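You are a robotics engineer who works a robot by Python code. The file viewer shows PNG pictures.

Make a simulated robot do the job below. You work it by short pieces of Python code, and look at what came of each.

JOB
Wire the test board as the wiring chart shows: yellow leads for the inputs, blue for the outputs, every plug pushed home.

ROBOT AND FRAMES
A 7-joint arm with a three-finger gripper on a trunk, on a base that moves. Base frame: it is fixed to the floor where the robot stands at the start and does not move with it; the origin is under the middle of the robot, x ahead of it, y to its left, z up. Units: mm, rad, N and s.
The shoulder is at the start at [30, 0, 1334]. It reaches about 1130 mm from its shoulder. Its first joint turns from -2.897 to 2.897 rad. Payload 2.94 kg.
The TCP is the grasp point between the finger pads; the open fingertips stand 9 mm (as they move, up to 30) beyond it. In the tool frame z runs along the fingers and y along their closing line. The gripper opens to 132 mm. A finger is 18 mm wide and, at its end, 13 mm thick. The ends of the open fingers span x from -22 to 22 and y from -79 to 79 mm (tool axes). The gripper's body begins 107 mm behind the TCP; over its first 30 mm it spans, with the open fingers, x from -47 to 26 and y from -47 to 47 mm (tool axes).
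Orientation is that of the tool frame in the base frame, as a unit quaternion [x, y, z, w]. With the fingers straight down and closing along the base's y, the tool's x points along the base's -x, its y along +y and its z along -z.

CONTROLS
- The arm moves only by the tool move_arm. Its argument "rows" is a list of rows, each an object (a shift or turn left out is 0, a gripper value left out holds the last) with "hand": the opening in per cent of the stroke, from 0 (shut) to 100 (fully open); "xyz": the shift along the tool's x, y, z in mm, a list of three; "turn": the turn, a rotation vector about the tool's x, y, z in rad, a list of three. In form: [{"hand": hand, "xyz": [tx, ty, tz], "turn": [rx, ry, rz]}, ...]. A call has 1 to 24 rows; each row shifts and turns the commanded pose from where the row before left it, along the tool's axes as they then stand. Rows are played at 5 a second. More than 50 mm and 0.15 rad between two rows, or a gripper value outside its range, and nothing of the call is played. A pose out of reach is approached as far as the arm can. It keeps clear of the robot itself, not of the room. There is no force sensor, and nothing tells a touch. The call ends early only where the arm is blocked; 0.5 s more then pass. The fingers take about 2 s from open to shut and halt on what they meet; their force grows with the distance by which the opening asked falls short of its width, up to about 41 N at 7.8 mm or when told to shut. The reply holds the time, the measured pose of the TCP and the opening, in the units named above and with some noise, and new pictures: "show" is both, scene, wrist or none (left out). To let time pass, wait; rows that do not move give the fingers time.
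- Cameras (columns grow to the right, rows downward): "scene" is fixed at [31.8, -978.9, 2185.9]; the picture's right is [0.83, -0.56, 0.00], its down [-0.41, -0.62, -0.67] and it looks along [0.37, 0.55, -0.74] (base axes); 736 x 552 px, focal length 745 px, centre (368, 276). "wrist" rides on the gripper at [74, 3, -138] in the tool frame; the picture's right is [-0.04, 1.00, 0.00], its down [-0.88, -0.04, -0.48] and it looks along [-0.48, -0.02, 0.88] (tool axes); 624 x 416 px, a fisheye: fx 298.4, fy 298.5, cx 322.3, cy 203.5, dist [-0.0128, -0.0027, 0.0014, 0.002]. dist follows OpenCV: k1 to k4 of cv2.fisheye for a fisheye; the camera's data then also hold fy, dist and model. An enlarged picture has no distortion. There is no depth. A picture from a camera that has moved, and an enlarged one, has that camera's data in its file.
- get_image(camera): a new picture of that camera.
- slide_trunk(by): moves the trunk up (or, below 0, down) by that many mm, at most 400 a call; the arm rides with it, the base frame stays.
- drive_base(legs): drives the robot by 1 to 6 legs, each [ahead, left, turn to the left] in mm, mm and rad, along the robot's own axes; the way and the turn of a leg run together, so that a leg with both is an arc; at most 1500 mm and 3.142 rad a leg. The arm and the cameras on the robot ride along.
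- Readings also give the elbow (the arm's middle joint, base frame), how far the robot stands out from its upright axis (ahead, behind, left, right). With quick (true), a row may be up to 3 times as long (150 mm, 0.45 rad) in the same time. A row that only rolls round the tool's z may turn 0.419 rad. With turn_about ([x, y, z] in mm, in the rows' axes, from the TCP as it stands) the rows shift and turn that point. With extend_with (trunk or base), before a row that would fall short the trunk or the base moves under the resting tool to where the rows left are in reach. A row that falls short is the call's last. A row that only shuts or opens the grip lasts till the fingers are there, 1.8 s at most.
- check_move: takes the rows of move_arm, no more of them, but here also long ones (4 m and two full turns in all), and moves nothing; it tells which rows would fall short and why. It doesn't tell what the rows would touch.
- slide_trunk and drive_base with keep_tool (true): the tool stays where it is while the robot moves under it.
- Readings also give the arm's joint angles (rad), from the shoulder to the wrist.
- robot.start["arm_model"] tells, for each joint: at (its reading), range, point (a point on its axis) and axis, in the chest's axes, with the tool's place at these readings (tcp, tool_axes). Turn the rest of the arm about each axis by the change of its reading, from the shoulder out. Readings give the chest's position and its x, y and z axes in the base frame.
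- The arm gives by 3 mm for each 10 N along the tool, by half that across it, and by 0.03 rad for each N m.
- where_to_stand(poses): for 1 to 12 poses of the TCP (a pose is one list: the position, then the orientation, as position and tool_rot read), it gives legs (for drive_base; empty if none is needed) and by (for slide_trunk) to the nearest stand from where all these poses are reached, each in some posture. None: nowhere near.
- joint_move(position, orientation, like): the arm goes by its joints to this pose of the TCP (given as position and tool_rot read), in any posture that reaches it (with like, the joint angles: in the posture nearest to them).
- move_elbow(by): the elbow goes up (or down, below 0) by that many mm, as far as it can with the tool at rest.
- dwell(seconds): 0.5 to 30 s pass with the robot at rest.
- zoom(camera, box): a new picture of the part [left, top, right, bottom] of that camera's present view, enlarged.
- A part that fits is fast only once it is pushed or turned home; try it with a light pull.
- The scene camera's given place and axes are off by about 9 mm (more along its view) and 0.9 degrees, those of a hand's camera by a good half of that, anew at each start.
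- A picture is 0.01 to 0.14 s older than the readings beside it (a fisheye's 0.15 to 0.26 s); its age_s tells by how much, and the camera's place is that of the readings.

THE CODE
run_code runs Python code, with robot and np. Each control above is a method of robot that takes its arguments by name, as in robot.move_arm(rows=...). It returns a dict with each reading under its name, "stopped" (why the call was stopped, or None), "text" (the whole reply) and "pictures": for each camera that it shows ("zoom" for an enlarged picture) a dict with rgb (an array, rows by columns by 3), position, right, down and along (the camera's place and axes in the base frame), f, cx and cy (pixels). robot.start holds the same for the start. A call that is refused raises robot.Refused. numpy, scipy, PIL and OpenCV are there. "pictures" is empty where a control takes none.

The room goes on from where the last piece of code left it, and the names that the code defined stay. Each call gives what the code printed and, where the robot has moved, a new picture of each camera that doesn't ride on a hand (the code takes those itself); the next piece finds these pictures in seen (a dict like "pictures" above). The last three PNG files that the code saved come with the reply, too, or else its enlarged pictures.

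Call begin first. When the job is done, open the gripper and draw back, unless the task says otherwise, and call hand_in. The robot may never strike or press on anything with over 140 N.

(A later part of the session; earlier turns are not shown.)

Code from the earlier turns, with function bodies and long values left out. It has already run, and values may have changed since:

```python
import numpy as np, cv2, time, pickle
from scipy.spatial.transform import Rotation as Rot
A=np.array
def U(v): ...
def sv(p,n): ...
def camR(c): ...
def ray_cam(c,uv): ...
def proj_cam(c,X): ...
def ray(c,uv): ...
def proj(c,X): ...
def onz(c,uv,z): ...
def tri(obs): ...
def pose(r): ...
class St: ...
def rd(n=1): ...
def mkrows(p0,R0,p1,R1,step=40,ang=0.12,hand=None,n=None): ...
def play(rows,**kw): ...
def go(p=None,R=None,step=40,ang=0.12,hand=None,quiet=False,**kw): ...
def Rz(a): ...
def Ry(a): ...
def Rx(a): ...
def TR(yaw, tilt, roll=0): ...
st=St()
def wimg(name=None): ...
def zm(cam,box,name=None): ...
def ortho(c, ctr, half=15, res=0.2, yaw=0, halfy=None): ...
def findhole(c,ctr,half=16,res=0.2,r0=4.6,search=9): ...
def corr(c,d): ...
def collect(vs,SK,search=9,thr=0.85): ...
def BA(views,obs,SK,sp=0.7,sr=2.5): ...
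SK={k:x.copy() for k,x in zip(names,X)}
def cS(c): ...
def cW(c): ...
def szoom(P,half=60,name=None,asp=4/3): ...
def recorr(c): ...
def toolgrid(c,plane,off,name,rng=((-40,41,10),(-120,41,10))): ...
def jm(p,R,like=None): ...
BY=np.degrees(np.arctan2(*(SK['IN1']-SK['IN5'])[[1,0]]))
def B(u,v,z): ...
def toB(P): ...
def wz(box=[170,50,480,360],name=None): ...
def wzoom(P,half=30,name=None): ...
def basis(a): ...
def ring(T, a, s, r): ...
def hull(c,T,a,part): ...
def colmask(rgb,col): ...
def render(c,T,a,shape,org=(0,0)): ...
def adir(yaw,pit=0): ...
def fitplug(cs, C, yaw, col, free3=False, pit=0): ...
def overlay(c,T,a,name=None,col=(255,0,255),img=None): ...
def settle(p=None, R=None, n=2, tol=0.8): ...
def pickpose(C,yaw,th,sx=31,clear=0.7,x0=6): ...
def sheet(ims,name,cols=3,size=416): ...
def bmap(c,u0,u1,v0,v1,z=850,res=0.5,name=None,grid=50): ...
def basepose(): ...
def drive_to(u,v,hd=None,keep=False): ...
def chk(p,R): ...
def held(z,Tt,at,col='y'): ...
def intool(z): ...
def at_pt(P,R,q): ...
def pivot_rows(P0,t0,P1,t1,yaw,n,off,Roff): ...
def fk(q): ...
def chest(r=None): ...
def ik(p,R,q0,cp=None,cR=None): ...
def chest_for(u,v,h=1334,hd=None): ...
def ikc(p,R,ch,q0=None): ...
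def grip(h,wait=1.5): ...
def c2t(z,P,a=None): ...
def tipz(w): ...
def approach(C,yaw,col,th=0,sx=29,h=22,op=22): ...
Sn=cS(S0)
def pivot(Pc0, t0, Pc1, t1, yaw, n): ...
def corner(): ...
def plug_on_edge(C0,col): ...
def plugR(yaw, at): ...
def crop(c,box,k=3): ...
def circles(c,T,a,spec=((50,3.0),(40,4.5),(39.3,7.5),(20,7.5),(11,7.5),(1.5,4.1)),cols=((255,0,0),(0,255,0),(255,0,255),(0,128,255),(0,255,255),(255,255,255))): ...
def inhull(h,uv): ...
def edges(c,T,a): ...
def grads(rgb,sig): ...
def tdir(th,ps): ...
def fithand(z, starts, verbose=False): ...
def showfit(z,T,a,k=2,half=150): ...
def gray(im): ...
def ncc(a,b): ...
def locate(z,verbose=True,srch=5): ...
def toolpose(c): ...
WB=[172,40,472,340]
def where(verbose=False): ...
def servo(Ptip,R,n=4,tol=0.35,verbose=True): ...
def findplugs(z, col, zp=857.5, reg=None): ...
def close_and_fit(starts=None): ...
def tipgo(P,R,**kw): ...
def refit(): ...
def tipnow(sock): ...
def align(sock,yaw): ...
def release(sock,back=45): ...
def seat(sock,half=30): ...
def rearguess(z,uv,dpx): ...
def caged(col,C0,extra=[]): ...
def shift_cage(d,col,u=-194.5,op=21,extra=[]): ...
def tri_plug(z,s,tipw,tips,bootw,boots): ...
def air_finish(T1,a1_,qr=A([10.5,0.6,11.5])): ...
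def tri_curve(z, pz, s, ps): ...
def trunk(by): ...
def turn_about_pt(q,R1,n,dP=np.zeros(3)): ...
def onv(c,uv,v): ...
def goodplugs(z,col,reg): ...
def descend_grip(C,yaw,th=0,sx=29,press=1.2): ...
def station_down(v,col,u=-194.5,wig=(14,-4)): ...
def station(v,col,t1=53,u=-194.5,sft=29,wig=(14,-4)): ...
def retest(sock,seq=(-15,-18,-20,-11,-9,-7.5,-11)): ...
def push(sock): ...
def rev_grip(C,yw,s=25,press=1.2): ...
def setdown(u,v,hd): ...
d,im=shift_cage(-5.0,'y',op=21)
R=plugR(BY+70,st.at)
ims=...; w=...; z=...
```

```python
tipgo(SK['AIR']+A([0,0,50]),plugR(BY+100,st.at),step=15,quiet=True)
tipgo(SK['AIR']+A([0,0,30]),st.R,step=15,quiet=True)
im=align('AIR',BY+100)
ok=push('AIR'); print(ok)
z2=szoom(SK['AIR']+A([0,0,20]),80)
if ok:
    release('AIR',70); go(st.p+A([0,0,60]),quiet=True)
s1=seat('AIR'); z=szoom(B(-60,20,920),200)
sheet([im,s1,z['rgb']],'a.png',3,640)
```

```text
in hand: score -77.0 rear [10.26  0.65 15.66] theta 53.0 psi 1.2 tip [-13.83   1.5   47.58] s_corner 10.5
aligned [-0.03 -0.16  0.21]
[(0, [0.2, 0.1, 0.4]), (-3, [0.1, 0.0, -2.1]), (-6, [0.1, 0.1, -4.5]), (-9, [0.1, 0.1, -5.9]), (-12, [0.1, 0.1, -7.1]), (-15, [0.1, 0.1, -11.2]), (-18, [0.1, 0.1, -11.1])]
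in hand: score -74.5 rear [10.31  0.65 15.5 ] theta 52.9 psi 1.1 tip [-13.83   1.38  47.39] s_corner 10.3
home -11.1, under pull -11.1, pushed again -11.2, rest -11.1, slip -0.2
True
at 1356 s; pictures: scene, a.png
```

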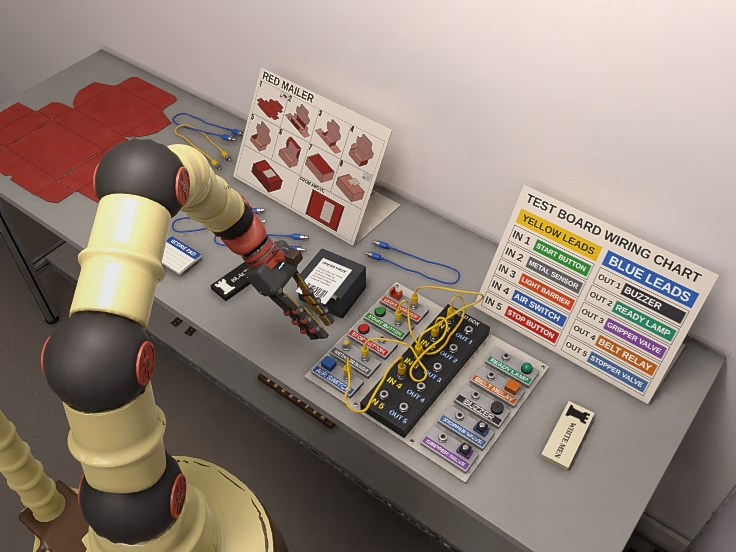

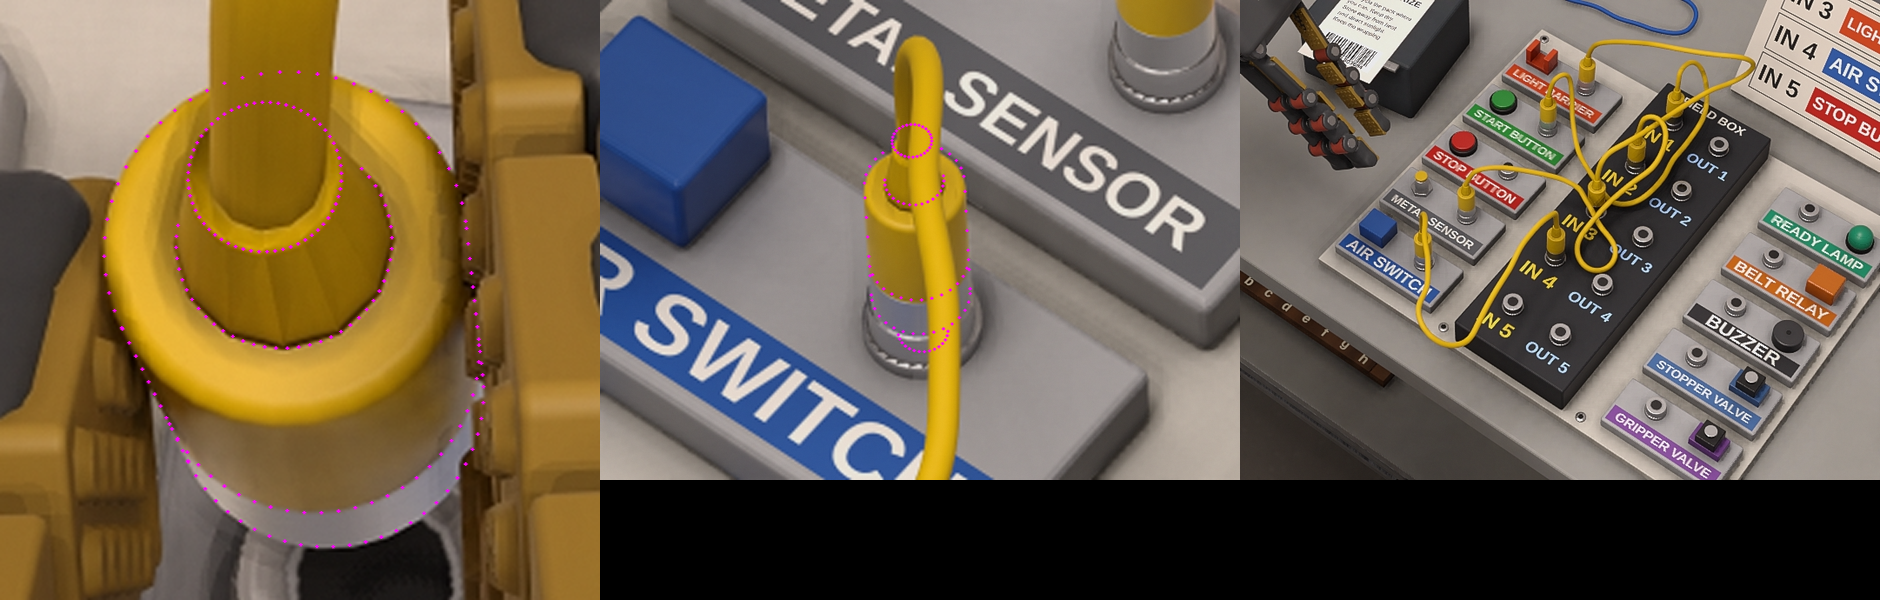

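```python
go(B(-200,150,1180),TR(BY+60,-25),quiet=True); rd(1)
w=wimg(); s=szoom(B(-130,20,950),150)
go(B(-220,80,1200),TR(BY,0),quiet=True); rd(1); w2=wimg()
z=cS(zm('scene',[60,70,340,280]))
m=bmap(z,-220,420,380,1200,855,0.8)
sheet([w['rgb'],s['rgb'],w2['rgb']],'a.png',3,624); sv(m,'b.png')
```

```text
at 1363 s; pictures: scene, a.png, b.png
```

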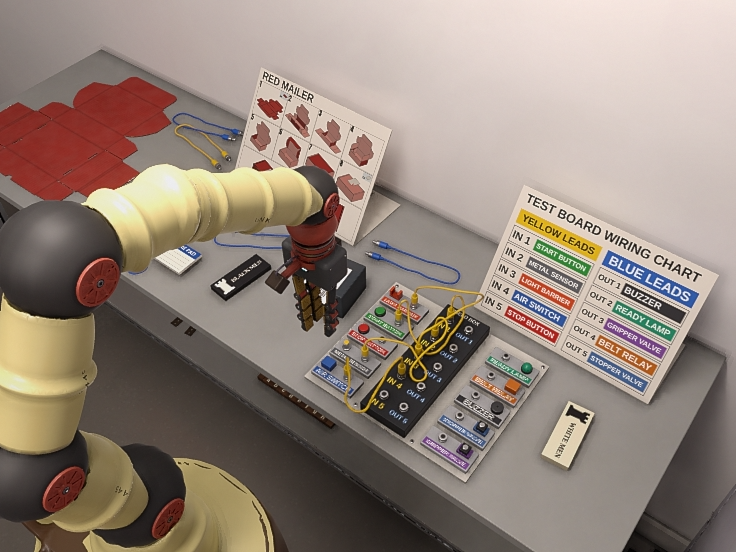

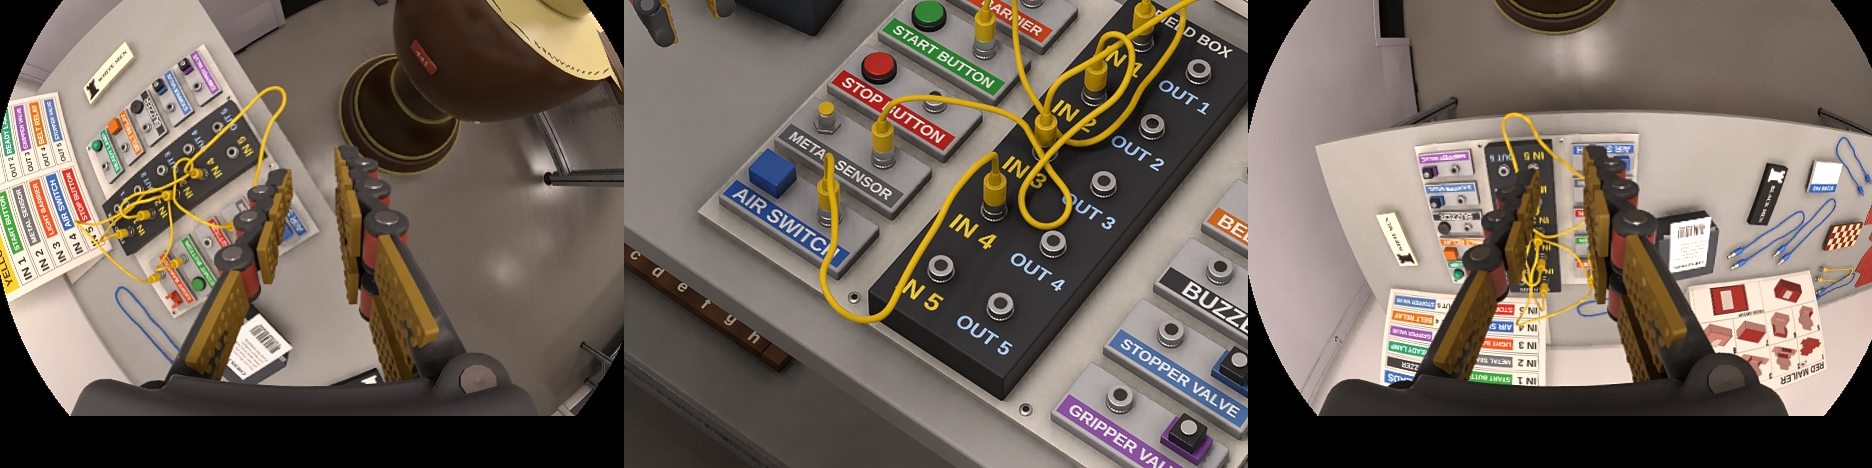

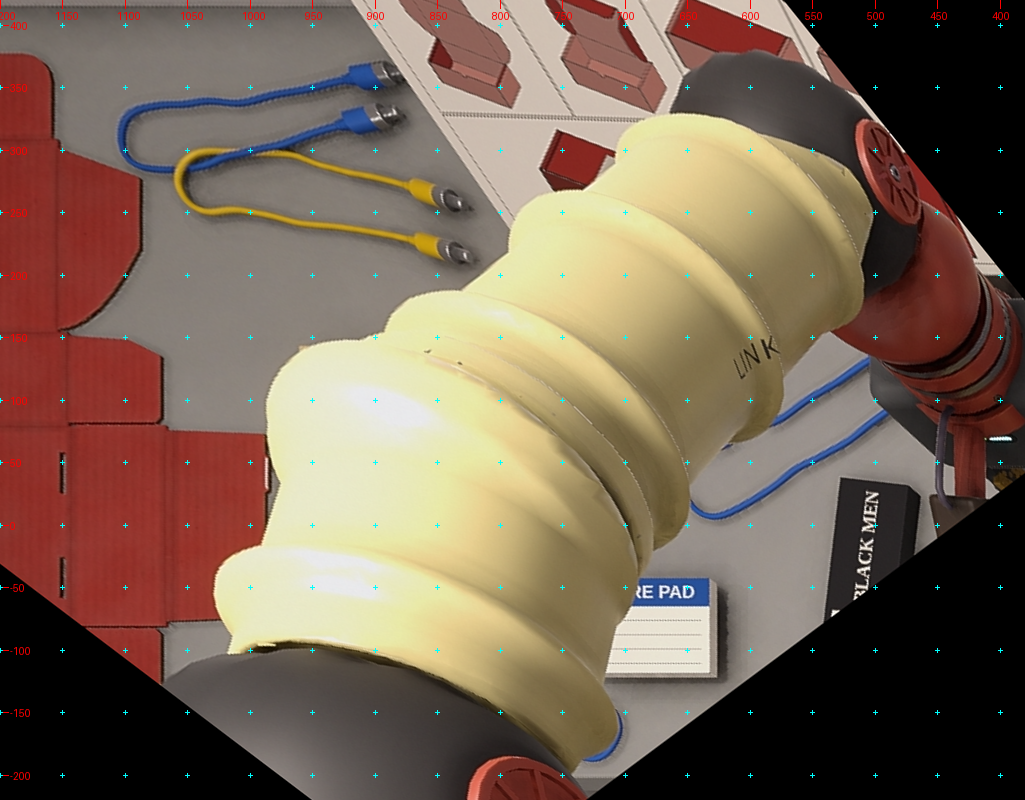

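```python
sc=cS(robot.get_image(camera='scene')['pictures']['scene']) if False else None
g=goodplugs(z,'y',(180,320,800,920)); gb=goodplugs(z,'b',(280,400,850,960))
print('card bottom left',toB(onz(Sn,(234,180),850)),'top left',toB(onz(Sn,(262,68),1130)),'bottom right',toB(onz(Sn,(354,246),850)),'top right',toB(onz(Sn,(392,130),1130)))
for bu in (-560,-530,-505):
  for bv in (900,1000):
    for hz in (1200,1270):
        ch=chest_for(bu,bv,hz)
        print(bu,bv,hz,ikc(B(268,862,878),TR(BY-105,0),ch),ikc(B(360,905,878),TR(BY-80,0),ch)[0],ikc(B(150,862,1400),TR(BY-105,0),ch)[0])
tab=robot.where_to_stand(poses=[list(map(float,B(268,862,878)))+list(map(float,Rot.from_matrix(TR(BY-105,0)).as_quat()))]); print(tab['text'])
```

```text
plug [262.88 853.08 857.5 ] yaw(B) -106.9 -203
plug [220.38 848.91 857.5 ] yaw(B) -105.6 -222
plug [356.5 901.  857.5] yaw(B) -81.9 -284
plug [321.91 907.09 857.5 ] yaw(B) -75.0 -308
card bottom left [206.95 767.66 850.  ] top left [ 344.87  747.99 1130.  ] bottom right [204.37 356.06 850.  ] top right [ 332.89  338.11 1130.  ]
-560 900 1200 (np.float64(0.0), array([0.05, 1.02, 0.4 , 0.67, 0.  , 1.06, 1.78])) 18.5 0.0
-560 900 1270 (np.float64(0.0), array([0.05, 1.14, 0.38, 0.63, 0.  , 1.  , 1.78])) 23.9 0.0
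-560 1000 1200 (np.float64(0.0), array([0.17, 1.07, 0.37, 0.61, 0.  , 1.09, 1.66])) 22.2 0.0
-560 1000 1270 (np.float64(0.0), array([0.17, 1.19, 0.34, 0.57, 0.  , 1.03, 1.66])) 27.6 0.0
-530 900 1200 (np.float64(0.0), array([0.05, 0.9 , 0.47, 0.79, 0.  , 0.98, 1.78])) 0.0 0.0
-530 900 1270 (np.float64(0.0), array([0.05, 1.02, 0.46, 0.76, 0.  , 0.91, 1.78])) 1.6 0.0
-530 1000 1200 (np.float64(0.0), array([0.18, 0.95, 0.45, 0.75, 0.  , 1.01, 1.65])) 0.4 0.0
-530 1000 1270 (np.float64(0.0), array([0.18, 1.07, 0.43, 0.71, 0.  , 0.94, 1.65])) 5.4 0.0
-505 900 1200 (np.float64(0.0), array([0.05, 0.82, 0.53, 0.88, 0.  , 0.92, 1.78])) 0.0 0.0
-505 900 1270 (np.float64(0.0), array([0.05, 0.94, 0.51, 0.85, 0.  , 0.84, 1.78])) 0.0 0.0
-505 1000 1200 (np.float64(0.0), array([0.18, 0.86, 0.5 , 0.84, 0.  , 0.94, 1.65])) 0.0 0.0
-505 1000 1270 (np.float64(0.0), array([0.18, 0.98, 0.49, 0.81, 0.  , 0.87, 1.65])) 0.0 0.0
legs: [[375.0, 450.0, 0.0]]
by: 100.0
at 1363 s; pictures: scene
```

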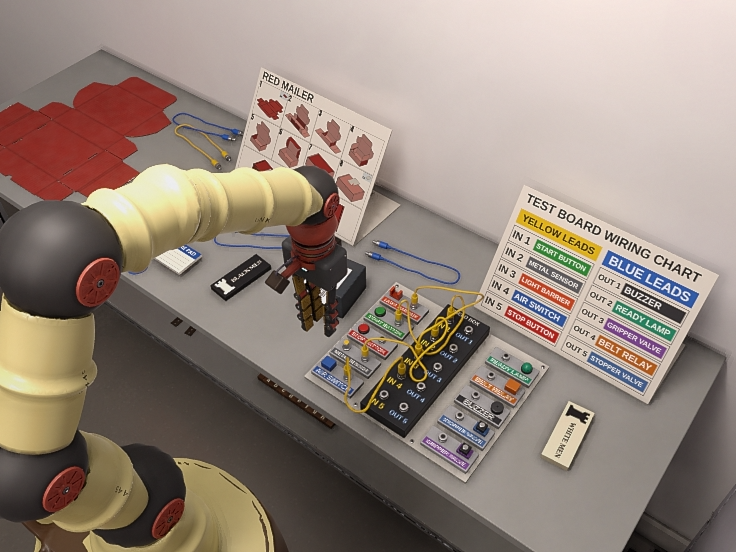

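```python
go(B(-220,80,1200),TR(BY-50,0),quiet=True)
drive_to(-545,900,BY)
go(B(150,900,1080),TR(BY-105,0),quiet=True)
go(B(240,900,1020),TR(BY-105,0),quiet=True); rd(1)
w=wimg(); z=wzoom(B(280,980,857),110)
m=bmap(w,100,420,740,1160,855,0.6)
sheet([w['rgb'],z['rgb'],m],'a.png',3,640)
```

```text
base [-553.6   888.66    0.  ] 0.345 tool [-113.67  925.53 1200.7 ] moved [-166.22  835.82    0.7 ] [-0.068, -0.356, 0.724, 1.801, 0.002, 0.967, 0.948]
Traceback (most recent call last):
  File "code160", line 5, in <module>
    w=wimg(); z=wzoom(B(280,980,857),110)
                ~~~~~^^^^^^^^^^^^^^^^^^^^
  File "code17", line 3, in wzoom
    return wz([uv[0]-h,uv[1]-h,uv[0]+h,uv[1]+h],name)
  File "code16", line 14, in wz
    def wz(box=[170,50,480,360],name=None): return cW(zm('wrist',box,name))
                                                      ~~^^^^^^^^^^^^^^^^^^
Refused: -68 is not a number from 0 to 416
at 1376 s; pictures: scene
```

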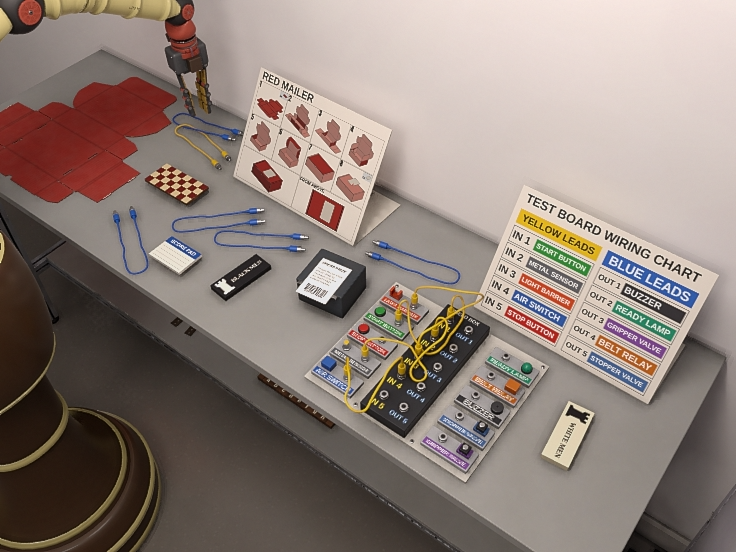

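```python
def wzoom(P,half=30,name=None):
    p,R=pose(st.last); c=wimg()
    uv=proj(c,P)[0]; h=min(200,half*c['f']/np.linalg.norm(P-c['position']))
    x=np.clip(uv[0],h,624-h); y=np.clip(uv[1],h,416-h)
    return wz([x-h,y-h,x+h,y+h],name)
go(B(270,1010,990),TR(BY-100,0),quiet=True); rd(1)
w=wimg(); z=wzoom(B(290,1020,857),70)
s=cS(zm('scene',[90,90,330,290])); m=bmap(s,-220,420,380,1200,855,0.8)
sheet([w['rgb'],z['rgb']],'a.png',2,640); sv(m,'b.png')
```

```text
at 1378 s; pictures: scene, a.png, b.png
```

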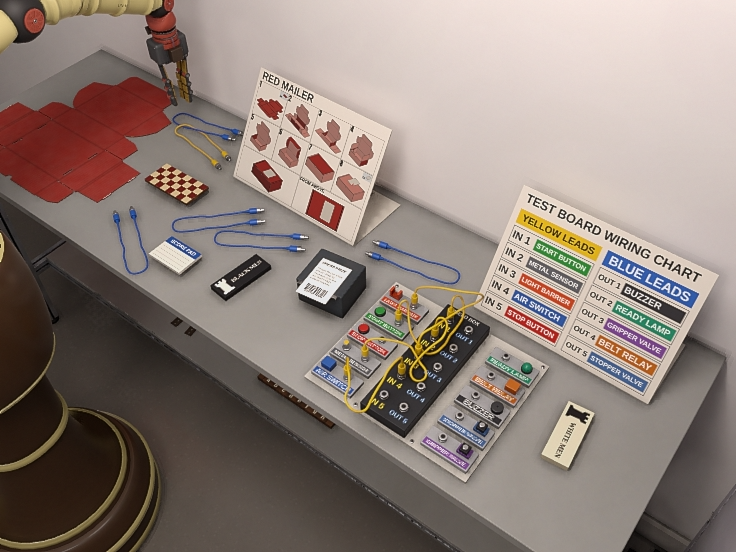

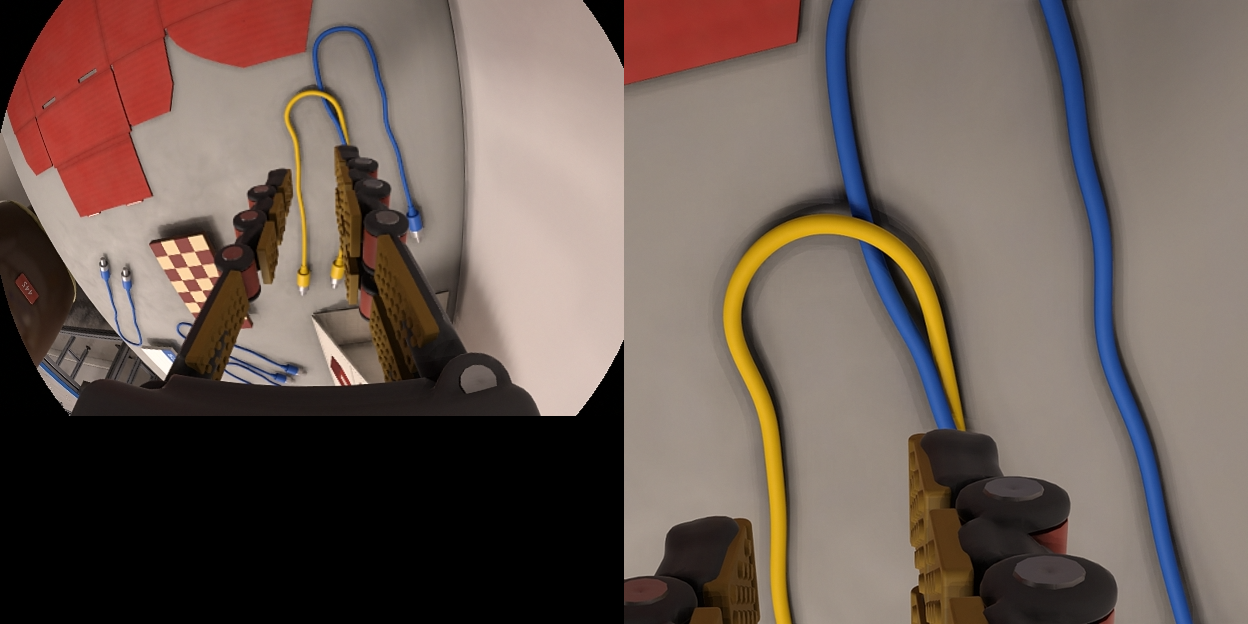

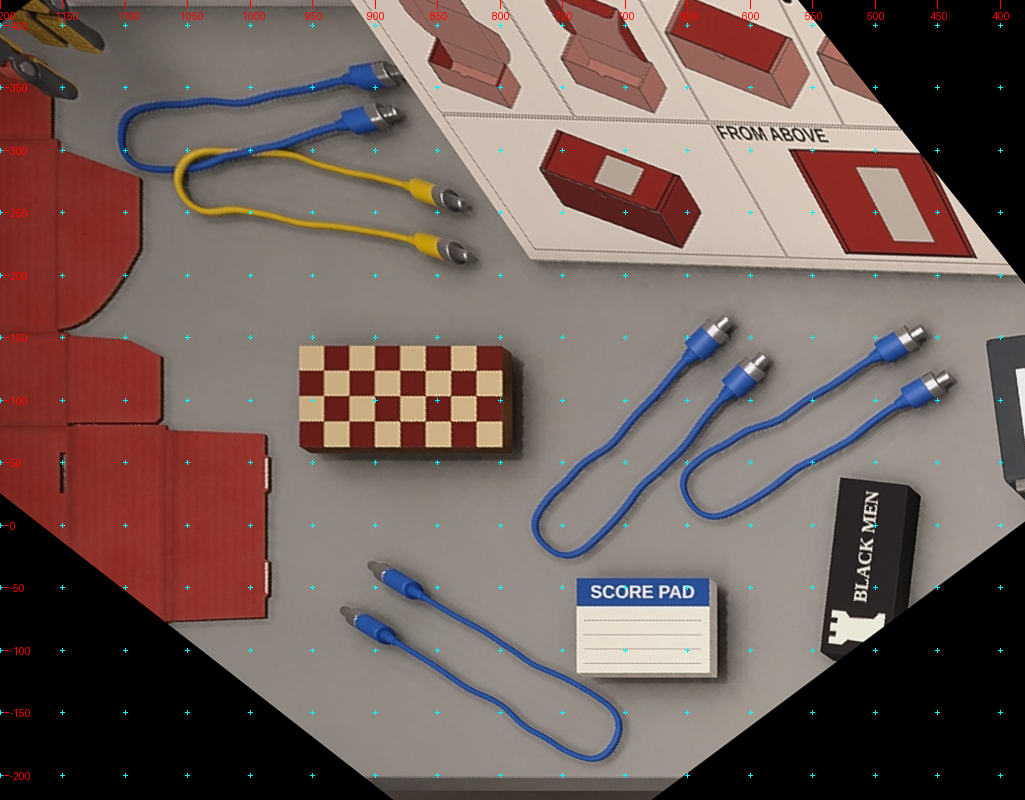

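```python
C,yw=B(262.88,853.08,857.5),BY-106.9
C,yw,z,im=approach(C,yw,'y',0,33)
C,yw,z,im=approach(C,yw,'y',0,33) if np.linalg.norm(C-B(262.88,853.08,857.5))>4 else (C,yw,z,im)
w=wimg(); sheet([im,w['rgb']],'a.png',2,640)
```

```text
refit [262.28 851.21 857.5 ] -108.6 shift [ 0.02 -1.96  0.  ] -384 q [0.068, 0.991, 0.457, 0.726, 0.0, 0.96, 1.82]
at 1385 s; pictures: scene, a.png
```

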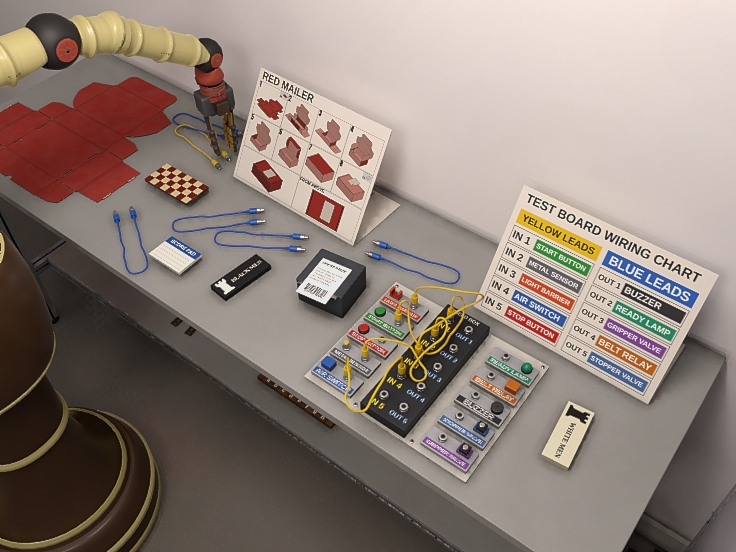

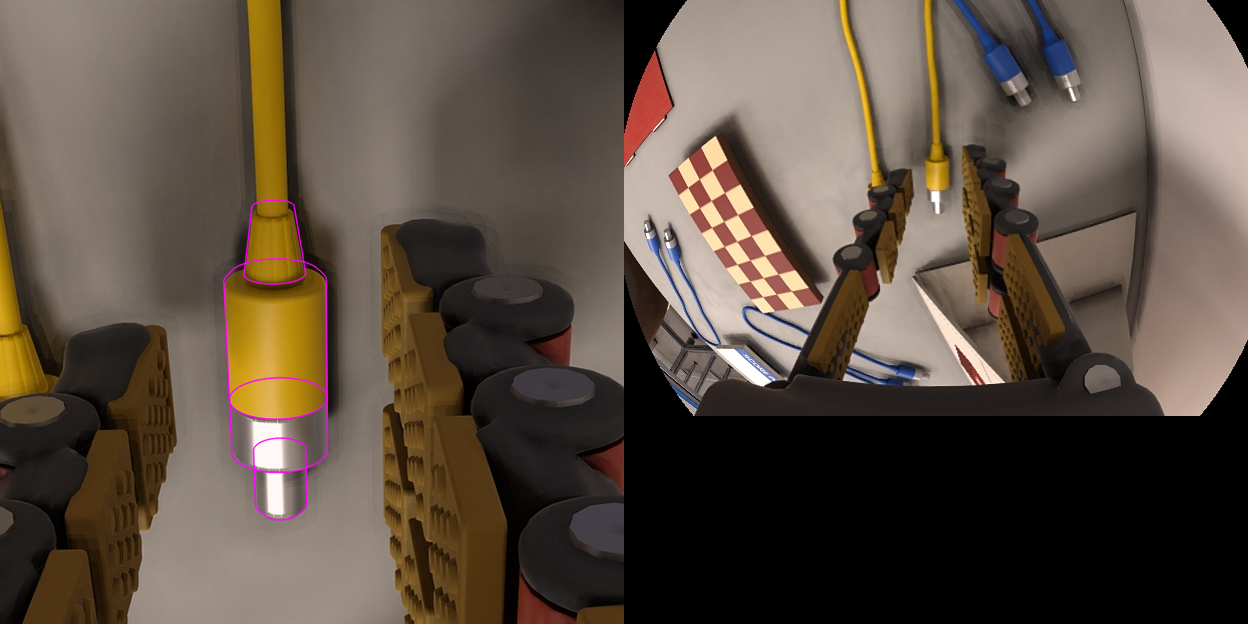

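```python
ok=descend_grip(C,yw,0,33); print(ok)
if ok:
    go(B(245,860,1000),step=15,quiet=True)
    go(B(215,860,1200),step=20,quiet=True)
    go(B(190,860,1400),step=15,quiet=True)
print(rd(2)[2],st.last['joint angles'],st.last['chest position'])
w=wimg(); sv(w,'a.png')
```

```text
grip err [-0.22 -0.5  -0.6 ] [ 0.88 -0.2   0.3 ] opening 14.7 lifted 14.7
True
14.7 [0.061, 0.553, 0.169, 0.761, 0.0, 1.653, 1.85] [-164.1, 395.9, 1265.1]
at 1410 s; pictures: scene, a.png
```

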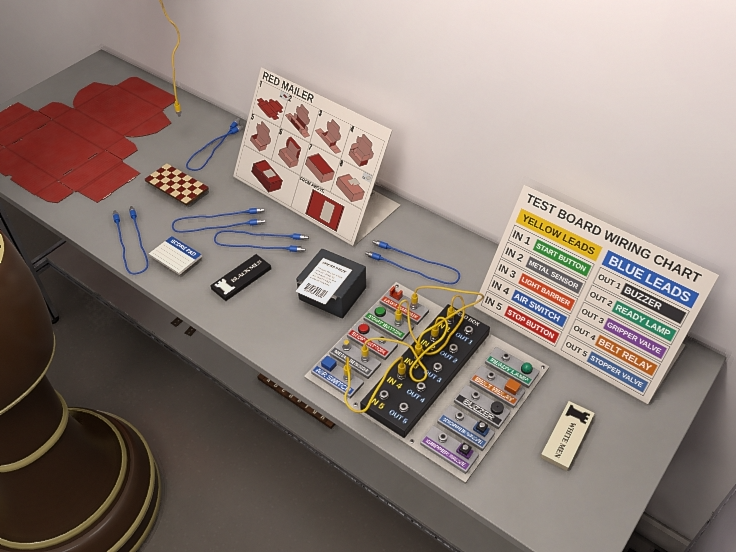

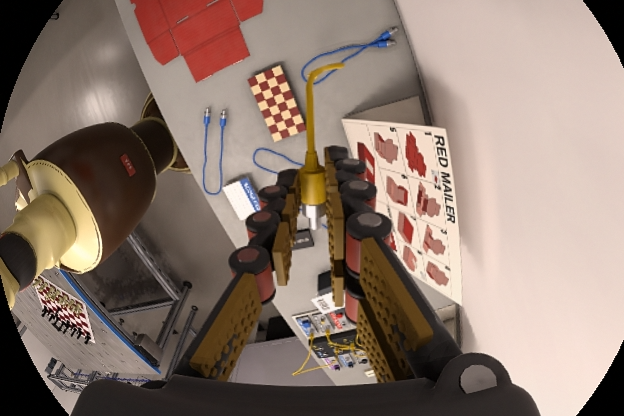

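```python
go(B(60,860,1420),TR(BY-60,0),step=20,ang=0.08,quiet=True)
go(B(0,860,1420),TR(BY+20,0),step=20,ang=0.08,quiet=True)
go(B(20,1000,1420),TR(BY+90,0),step=20,ang=0.08,quiet=True)
print(rd(2)[2])
drive_to(-660,380,BY)
print(rd(2)[2]); robot.dwell(seconds=3)
w=wimg(); sv(w,'a.png')
```

```text
14.7
base [-661.67  382.06    0.  ] 0.315 tool [ -85.71  486.89 1420.25] moved [  61.8  -520.23    0.25] [-0.183, 0.052, 0.328, 1.267, 0.002, 1.492, -1.363]
14.7
at 1442 s; pictures: scene, a.png
```

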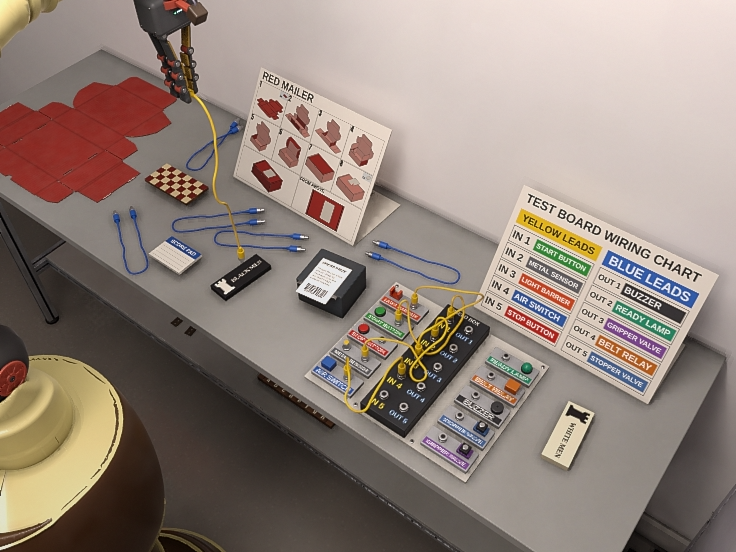

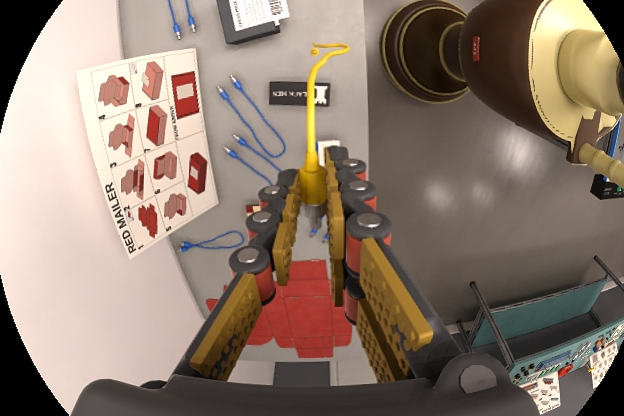

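```python
try:
    r=tri([(w,(314,52)),(Sn,(241,256))]); print(r); P=r[0] if isinstance(r,tuple) else r
    print(toB(P),toB(P)-toB(st.p))
except Exception as e: print(e)
```

```text
(array([ 423.01,   86.46, 1028.85]), array([10.61, 10.61]))
[ -86.24  411.03 1028.85] [  -0.53  -75.86 -391.4 ]
at 1442 s; pictures: none, as the robot has not moved
```

```python
def lay(path=None):
    R=TR(BY+90,0)
    for p in path or [(-80,487,1300),(-80,478,1262),(-82,440,1215),(-88,380,1150),(-105,335,1080),(-135,345,1010),(-160,385,950),(-175,412,905)]:
        go(B(*p),R,step=10,quiet=True)
    print(rd(2)[2])
lay()
w=wimg(); z=szoom(B(-100,340,860),200)
sheet([w['rgb'],z['rgb']],'a.png',2,700)
```

```text
14.7
at 1464 s; pictures: scene, a.png
```

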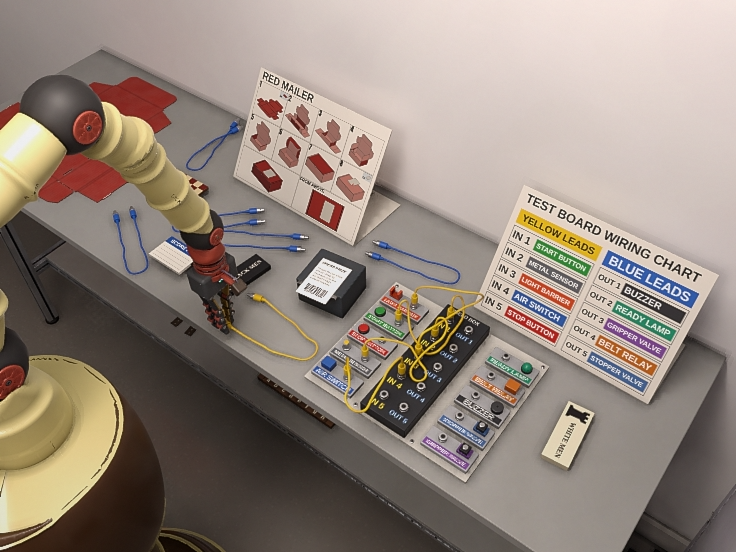

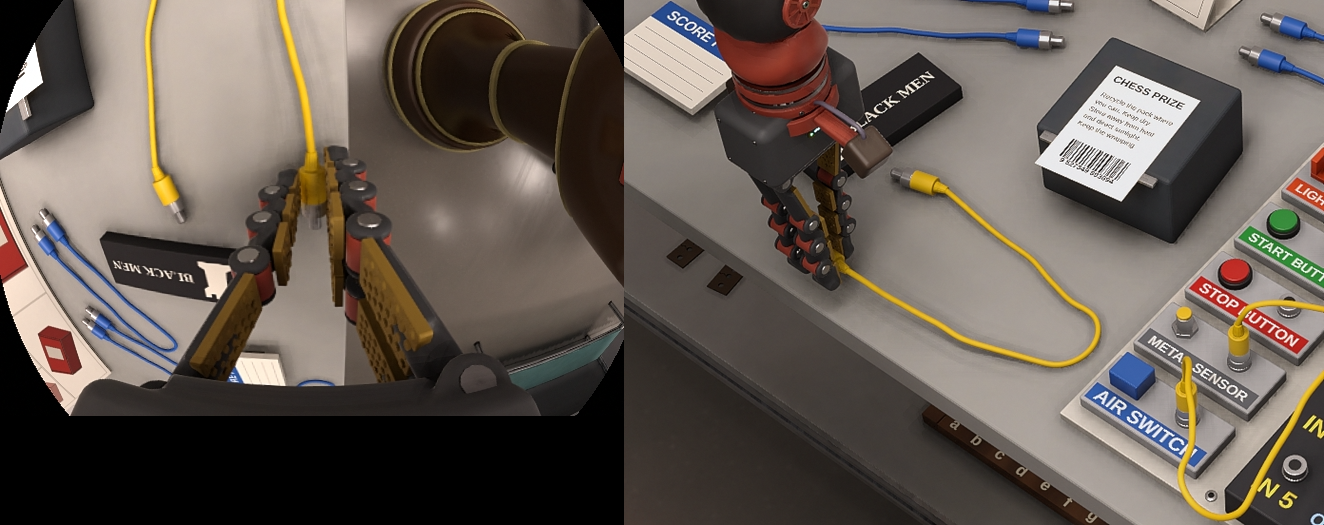

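```python
def do_station(v,col,wig=(14,-4)):
    d,im0,im=station(v,col,wig=wig); ims=[im0,im]
    return d,ims
d,ims=do_station(415,'y')
sheet(ims,'a.png',2,500)
```

```text
corner [-194.31  416.25  849.11]
open 18.4
plug [-196.35  423.98  857.5 ] 92.1 -366 tool [ 2.41  0.9  20.56] [-1.    0.04 -0.  ] s_foot 36.6
corner [-193.58  421.73  850.07] [0.415, 0.393, 1.234, 1.199, 0.976, 1.075, -2.82]
in hand: score -72.1 rear [ 9.23  1.76 14.46] theta 53.0 psi 2.2 tip [-14.81   3.3   46.39] s_corner 10.1
shift forward by 1.0
at 1480 s; pictures: scene, a.png
```

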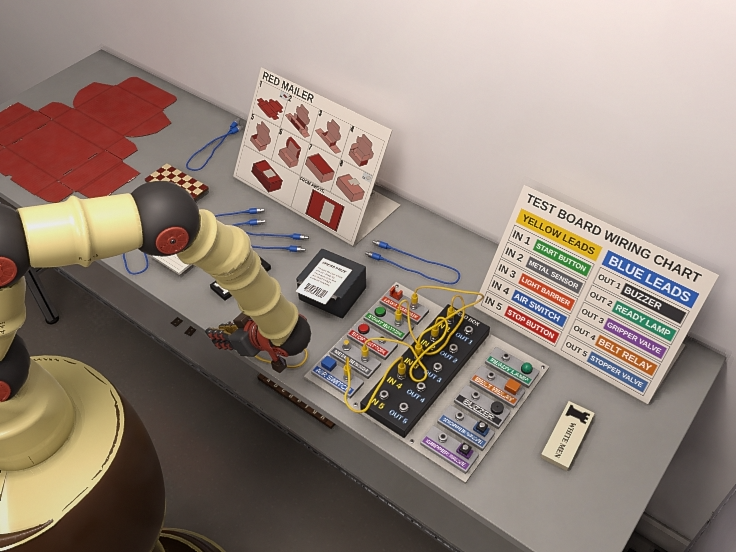

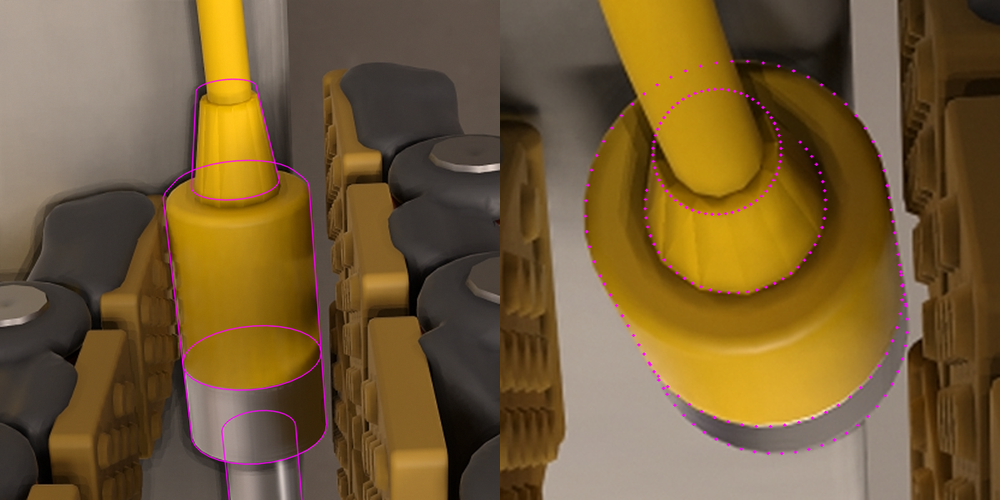

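```python
im=close_and_fit()
go(st.p+A([0,0,60]),step=20,quiet=True)
tipgo(B(-150,410,1000),TR(BY+90,10),step=20,quiet=True)
drive_to(-660,170,BY,keep=True)
R=plugR(BY+90,st.at)
tipgo(B(-10,380,1090),R,step=20,quiet=True)
tipgo(B(20,230,1060),R,step=20,quiet=True)
print(rd(1)[2],st.last['joint angles'])
w=wimg(); z=szoom(B(-30,250,950),220)
sheet([im,w['rgb'],z['rgb']],'a.png',3,640)
```

```text
closed 14.8 lifted 14.8
in hand: score -60.3 rear [ 8.86  0.62 15.21] theta 52.6 psi 1.1 tip [-15.4    1.39  47.  ] s_corner 10.9
base [-661.18  173.      0.  ] 0.314 tool [-150.28  386.97 1043.3 ] moved [-1.68 -0.25 -0.31] [-0.333, -0.009, 0.915, 1.517, 0.272, 0.675, -1.449]
14.8 [-0.354, 0.471, 0.625, 1.096, -0.656, 1.255, -0.908]
at 1501 s; pictures: scene, a.png
```

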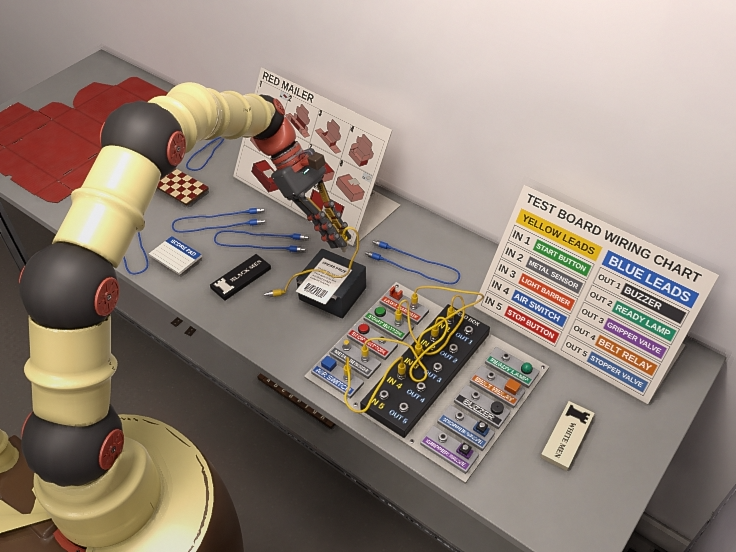

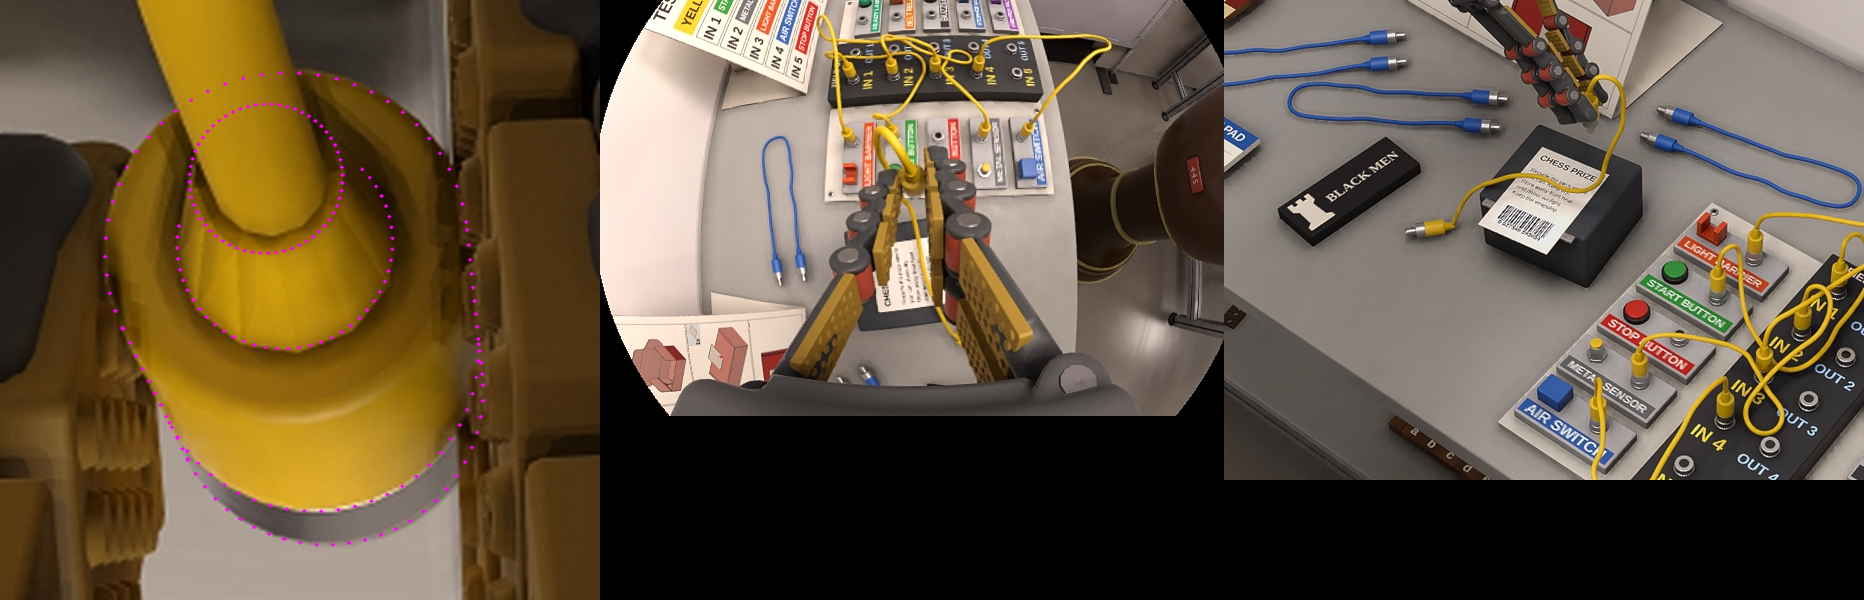

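```python
tipgo(B(-60,380,1160),R,step=15,quiet=True)
tipgo(B(-130,450,1290),R,step=12,quiet=True)
robot.dwell(seconds=3); print(rd(1)[2],st.last['joint angles'])
w=wimg(); z=szoom(B(-100,400,1000),260)
sheet([w['rgb'],z['rgb']],'a.png',2,736)
```

```text
14.8 [-0.747, 0.325, 0.422, 1.066, -0.49, 1.763, -0.81]
at 1513 s; pictures: scene, a.png
```

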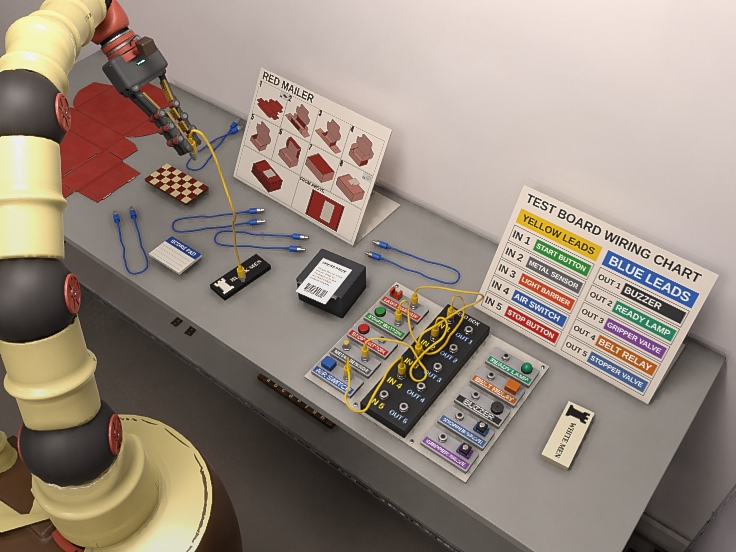

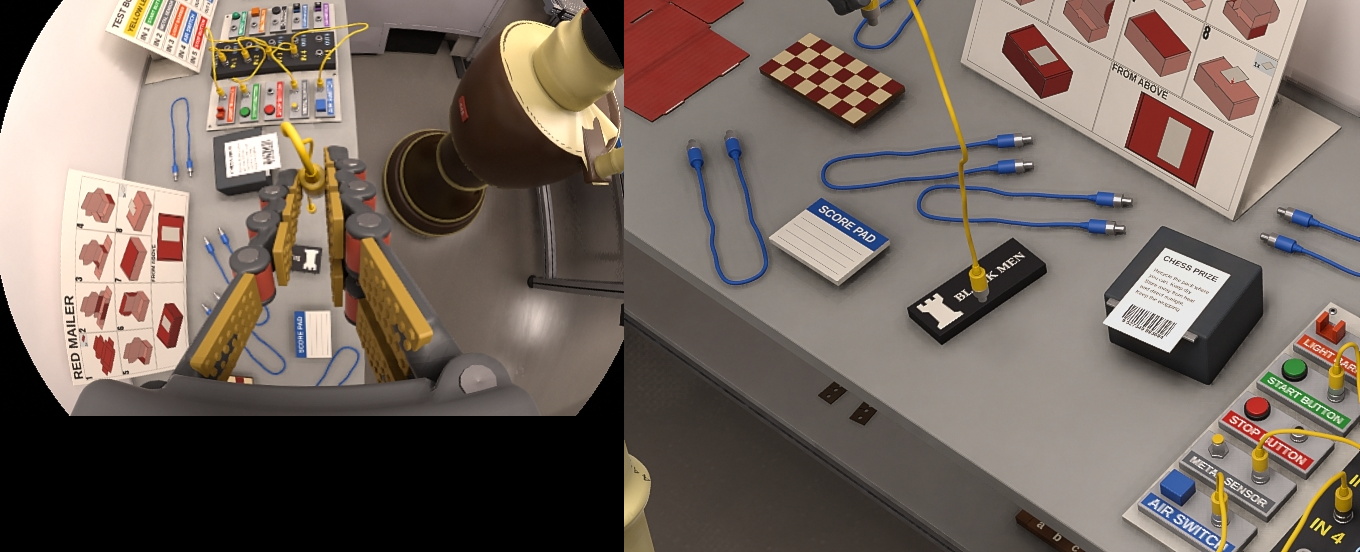

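```python
r=tri([(w,(311,208)),(Sn,(241,271))]); P=toB(r[0]); print(P,r[1])
off=P-A([-130,450,1290]); zt=850+30-off[2]; print(off,zt)
tipgo(B(-135-off[0],405-off[1],zt+15),R,step=12,quiet=True)
tipgo(B(-135-off[0],395-off[1],zt-15),R,step=8,quiet=True)
tipgo(B(-135,330,zt-80),R,step=12,quiet=True)
tipgo(B(-95,230,1060),R,step=12,quiet=True)
tipgo(B(-20,160,1000),R,step=12,quiet=True)
tipgo(SK['STOP']+A([0,8,70]),R,step=12,quiet=True)
print(rd(1)[2],st.last['joint angles'])
w=wz(WB); z=szoom(B(-30,230,900),200)
sheet([w['rgb'],z['rgb']],'a.png',2,800)
```

```text
[-96.23 419.81 983.61] [3.72 3.72]
[  33.77  -30.19 -306.39] 1186.3868519117514
14.8 [-0.208, 0.51, 0.707, 1.21, -0.791, 1.007, -0.827]
at 1527 s; pictures: scene, a.png
```

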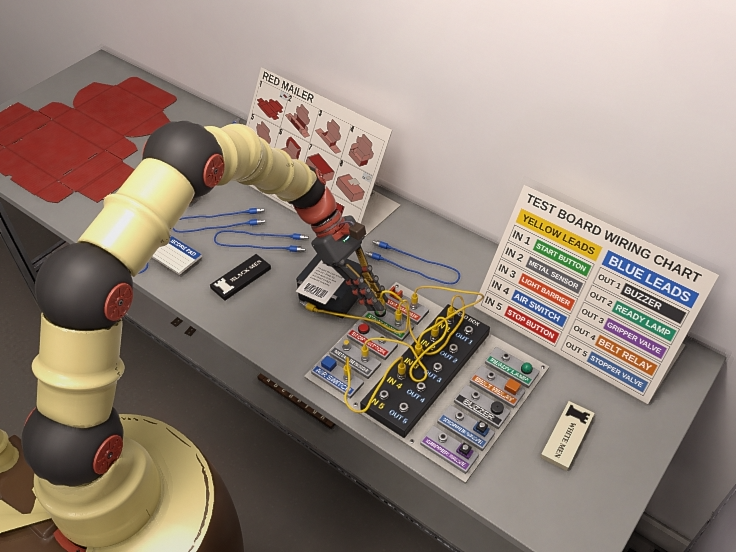

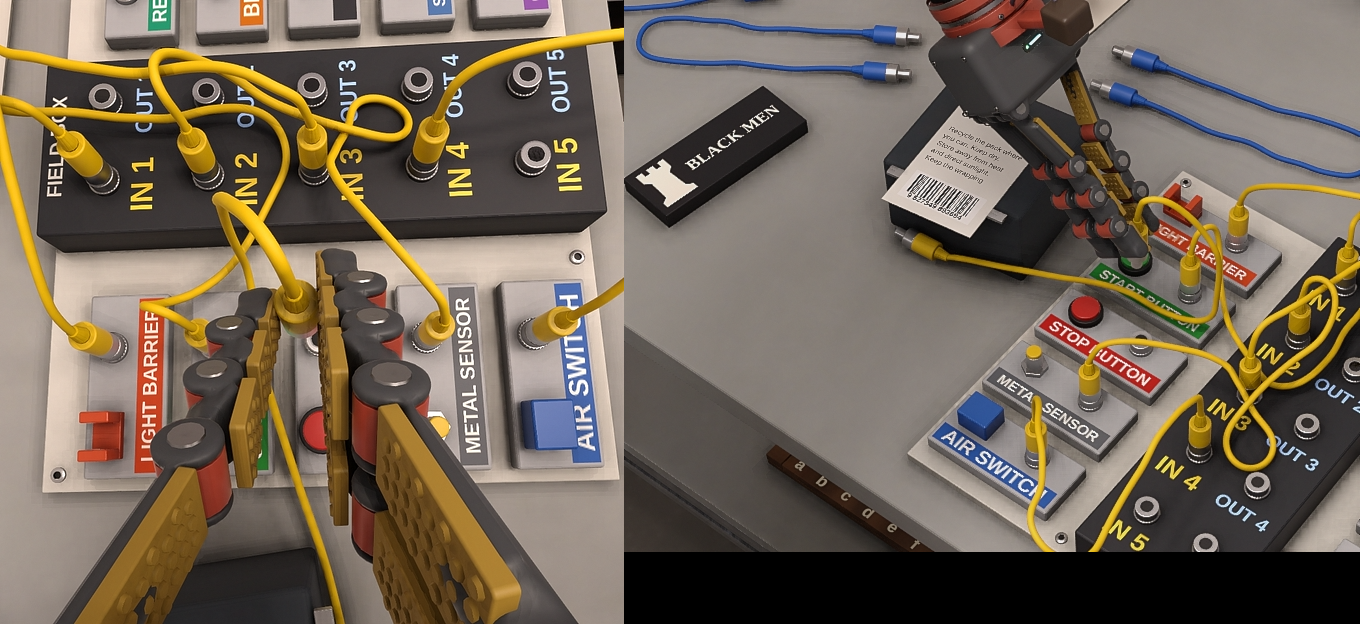

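```python
tipgo(SK['STOP']+A([0,0,30]),R,step=10,quiet=True)
z0_=wz(WB)
im=align('STOP',BY+90)
z1=szoom(SK['STOP']+A([0,0,20]),70)
sheet([z0_['rgb'],im,z1['rgb']],'a.png',3,620)
```

```text
in hand: score -73.0 rear [ 8.93  0.65 15.11] theta 52.3 psi 1.2 tip [-15.53   1.48  46.75] s_corner 10.6
aligned [-0.31  0.98 -0.04]
at 1535 s; pictures: scene, a.png
```

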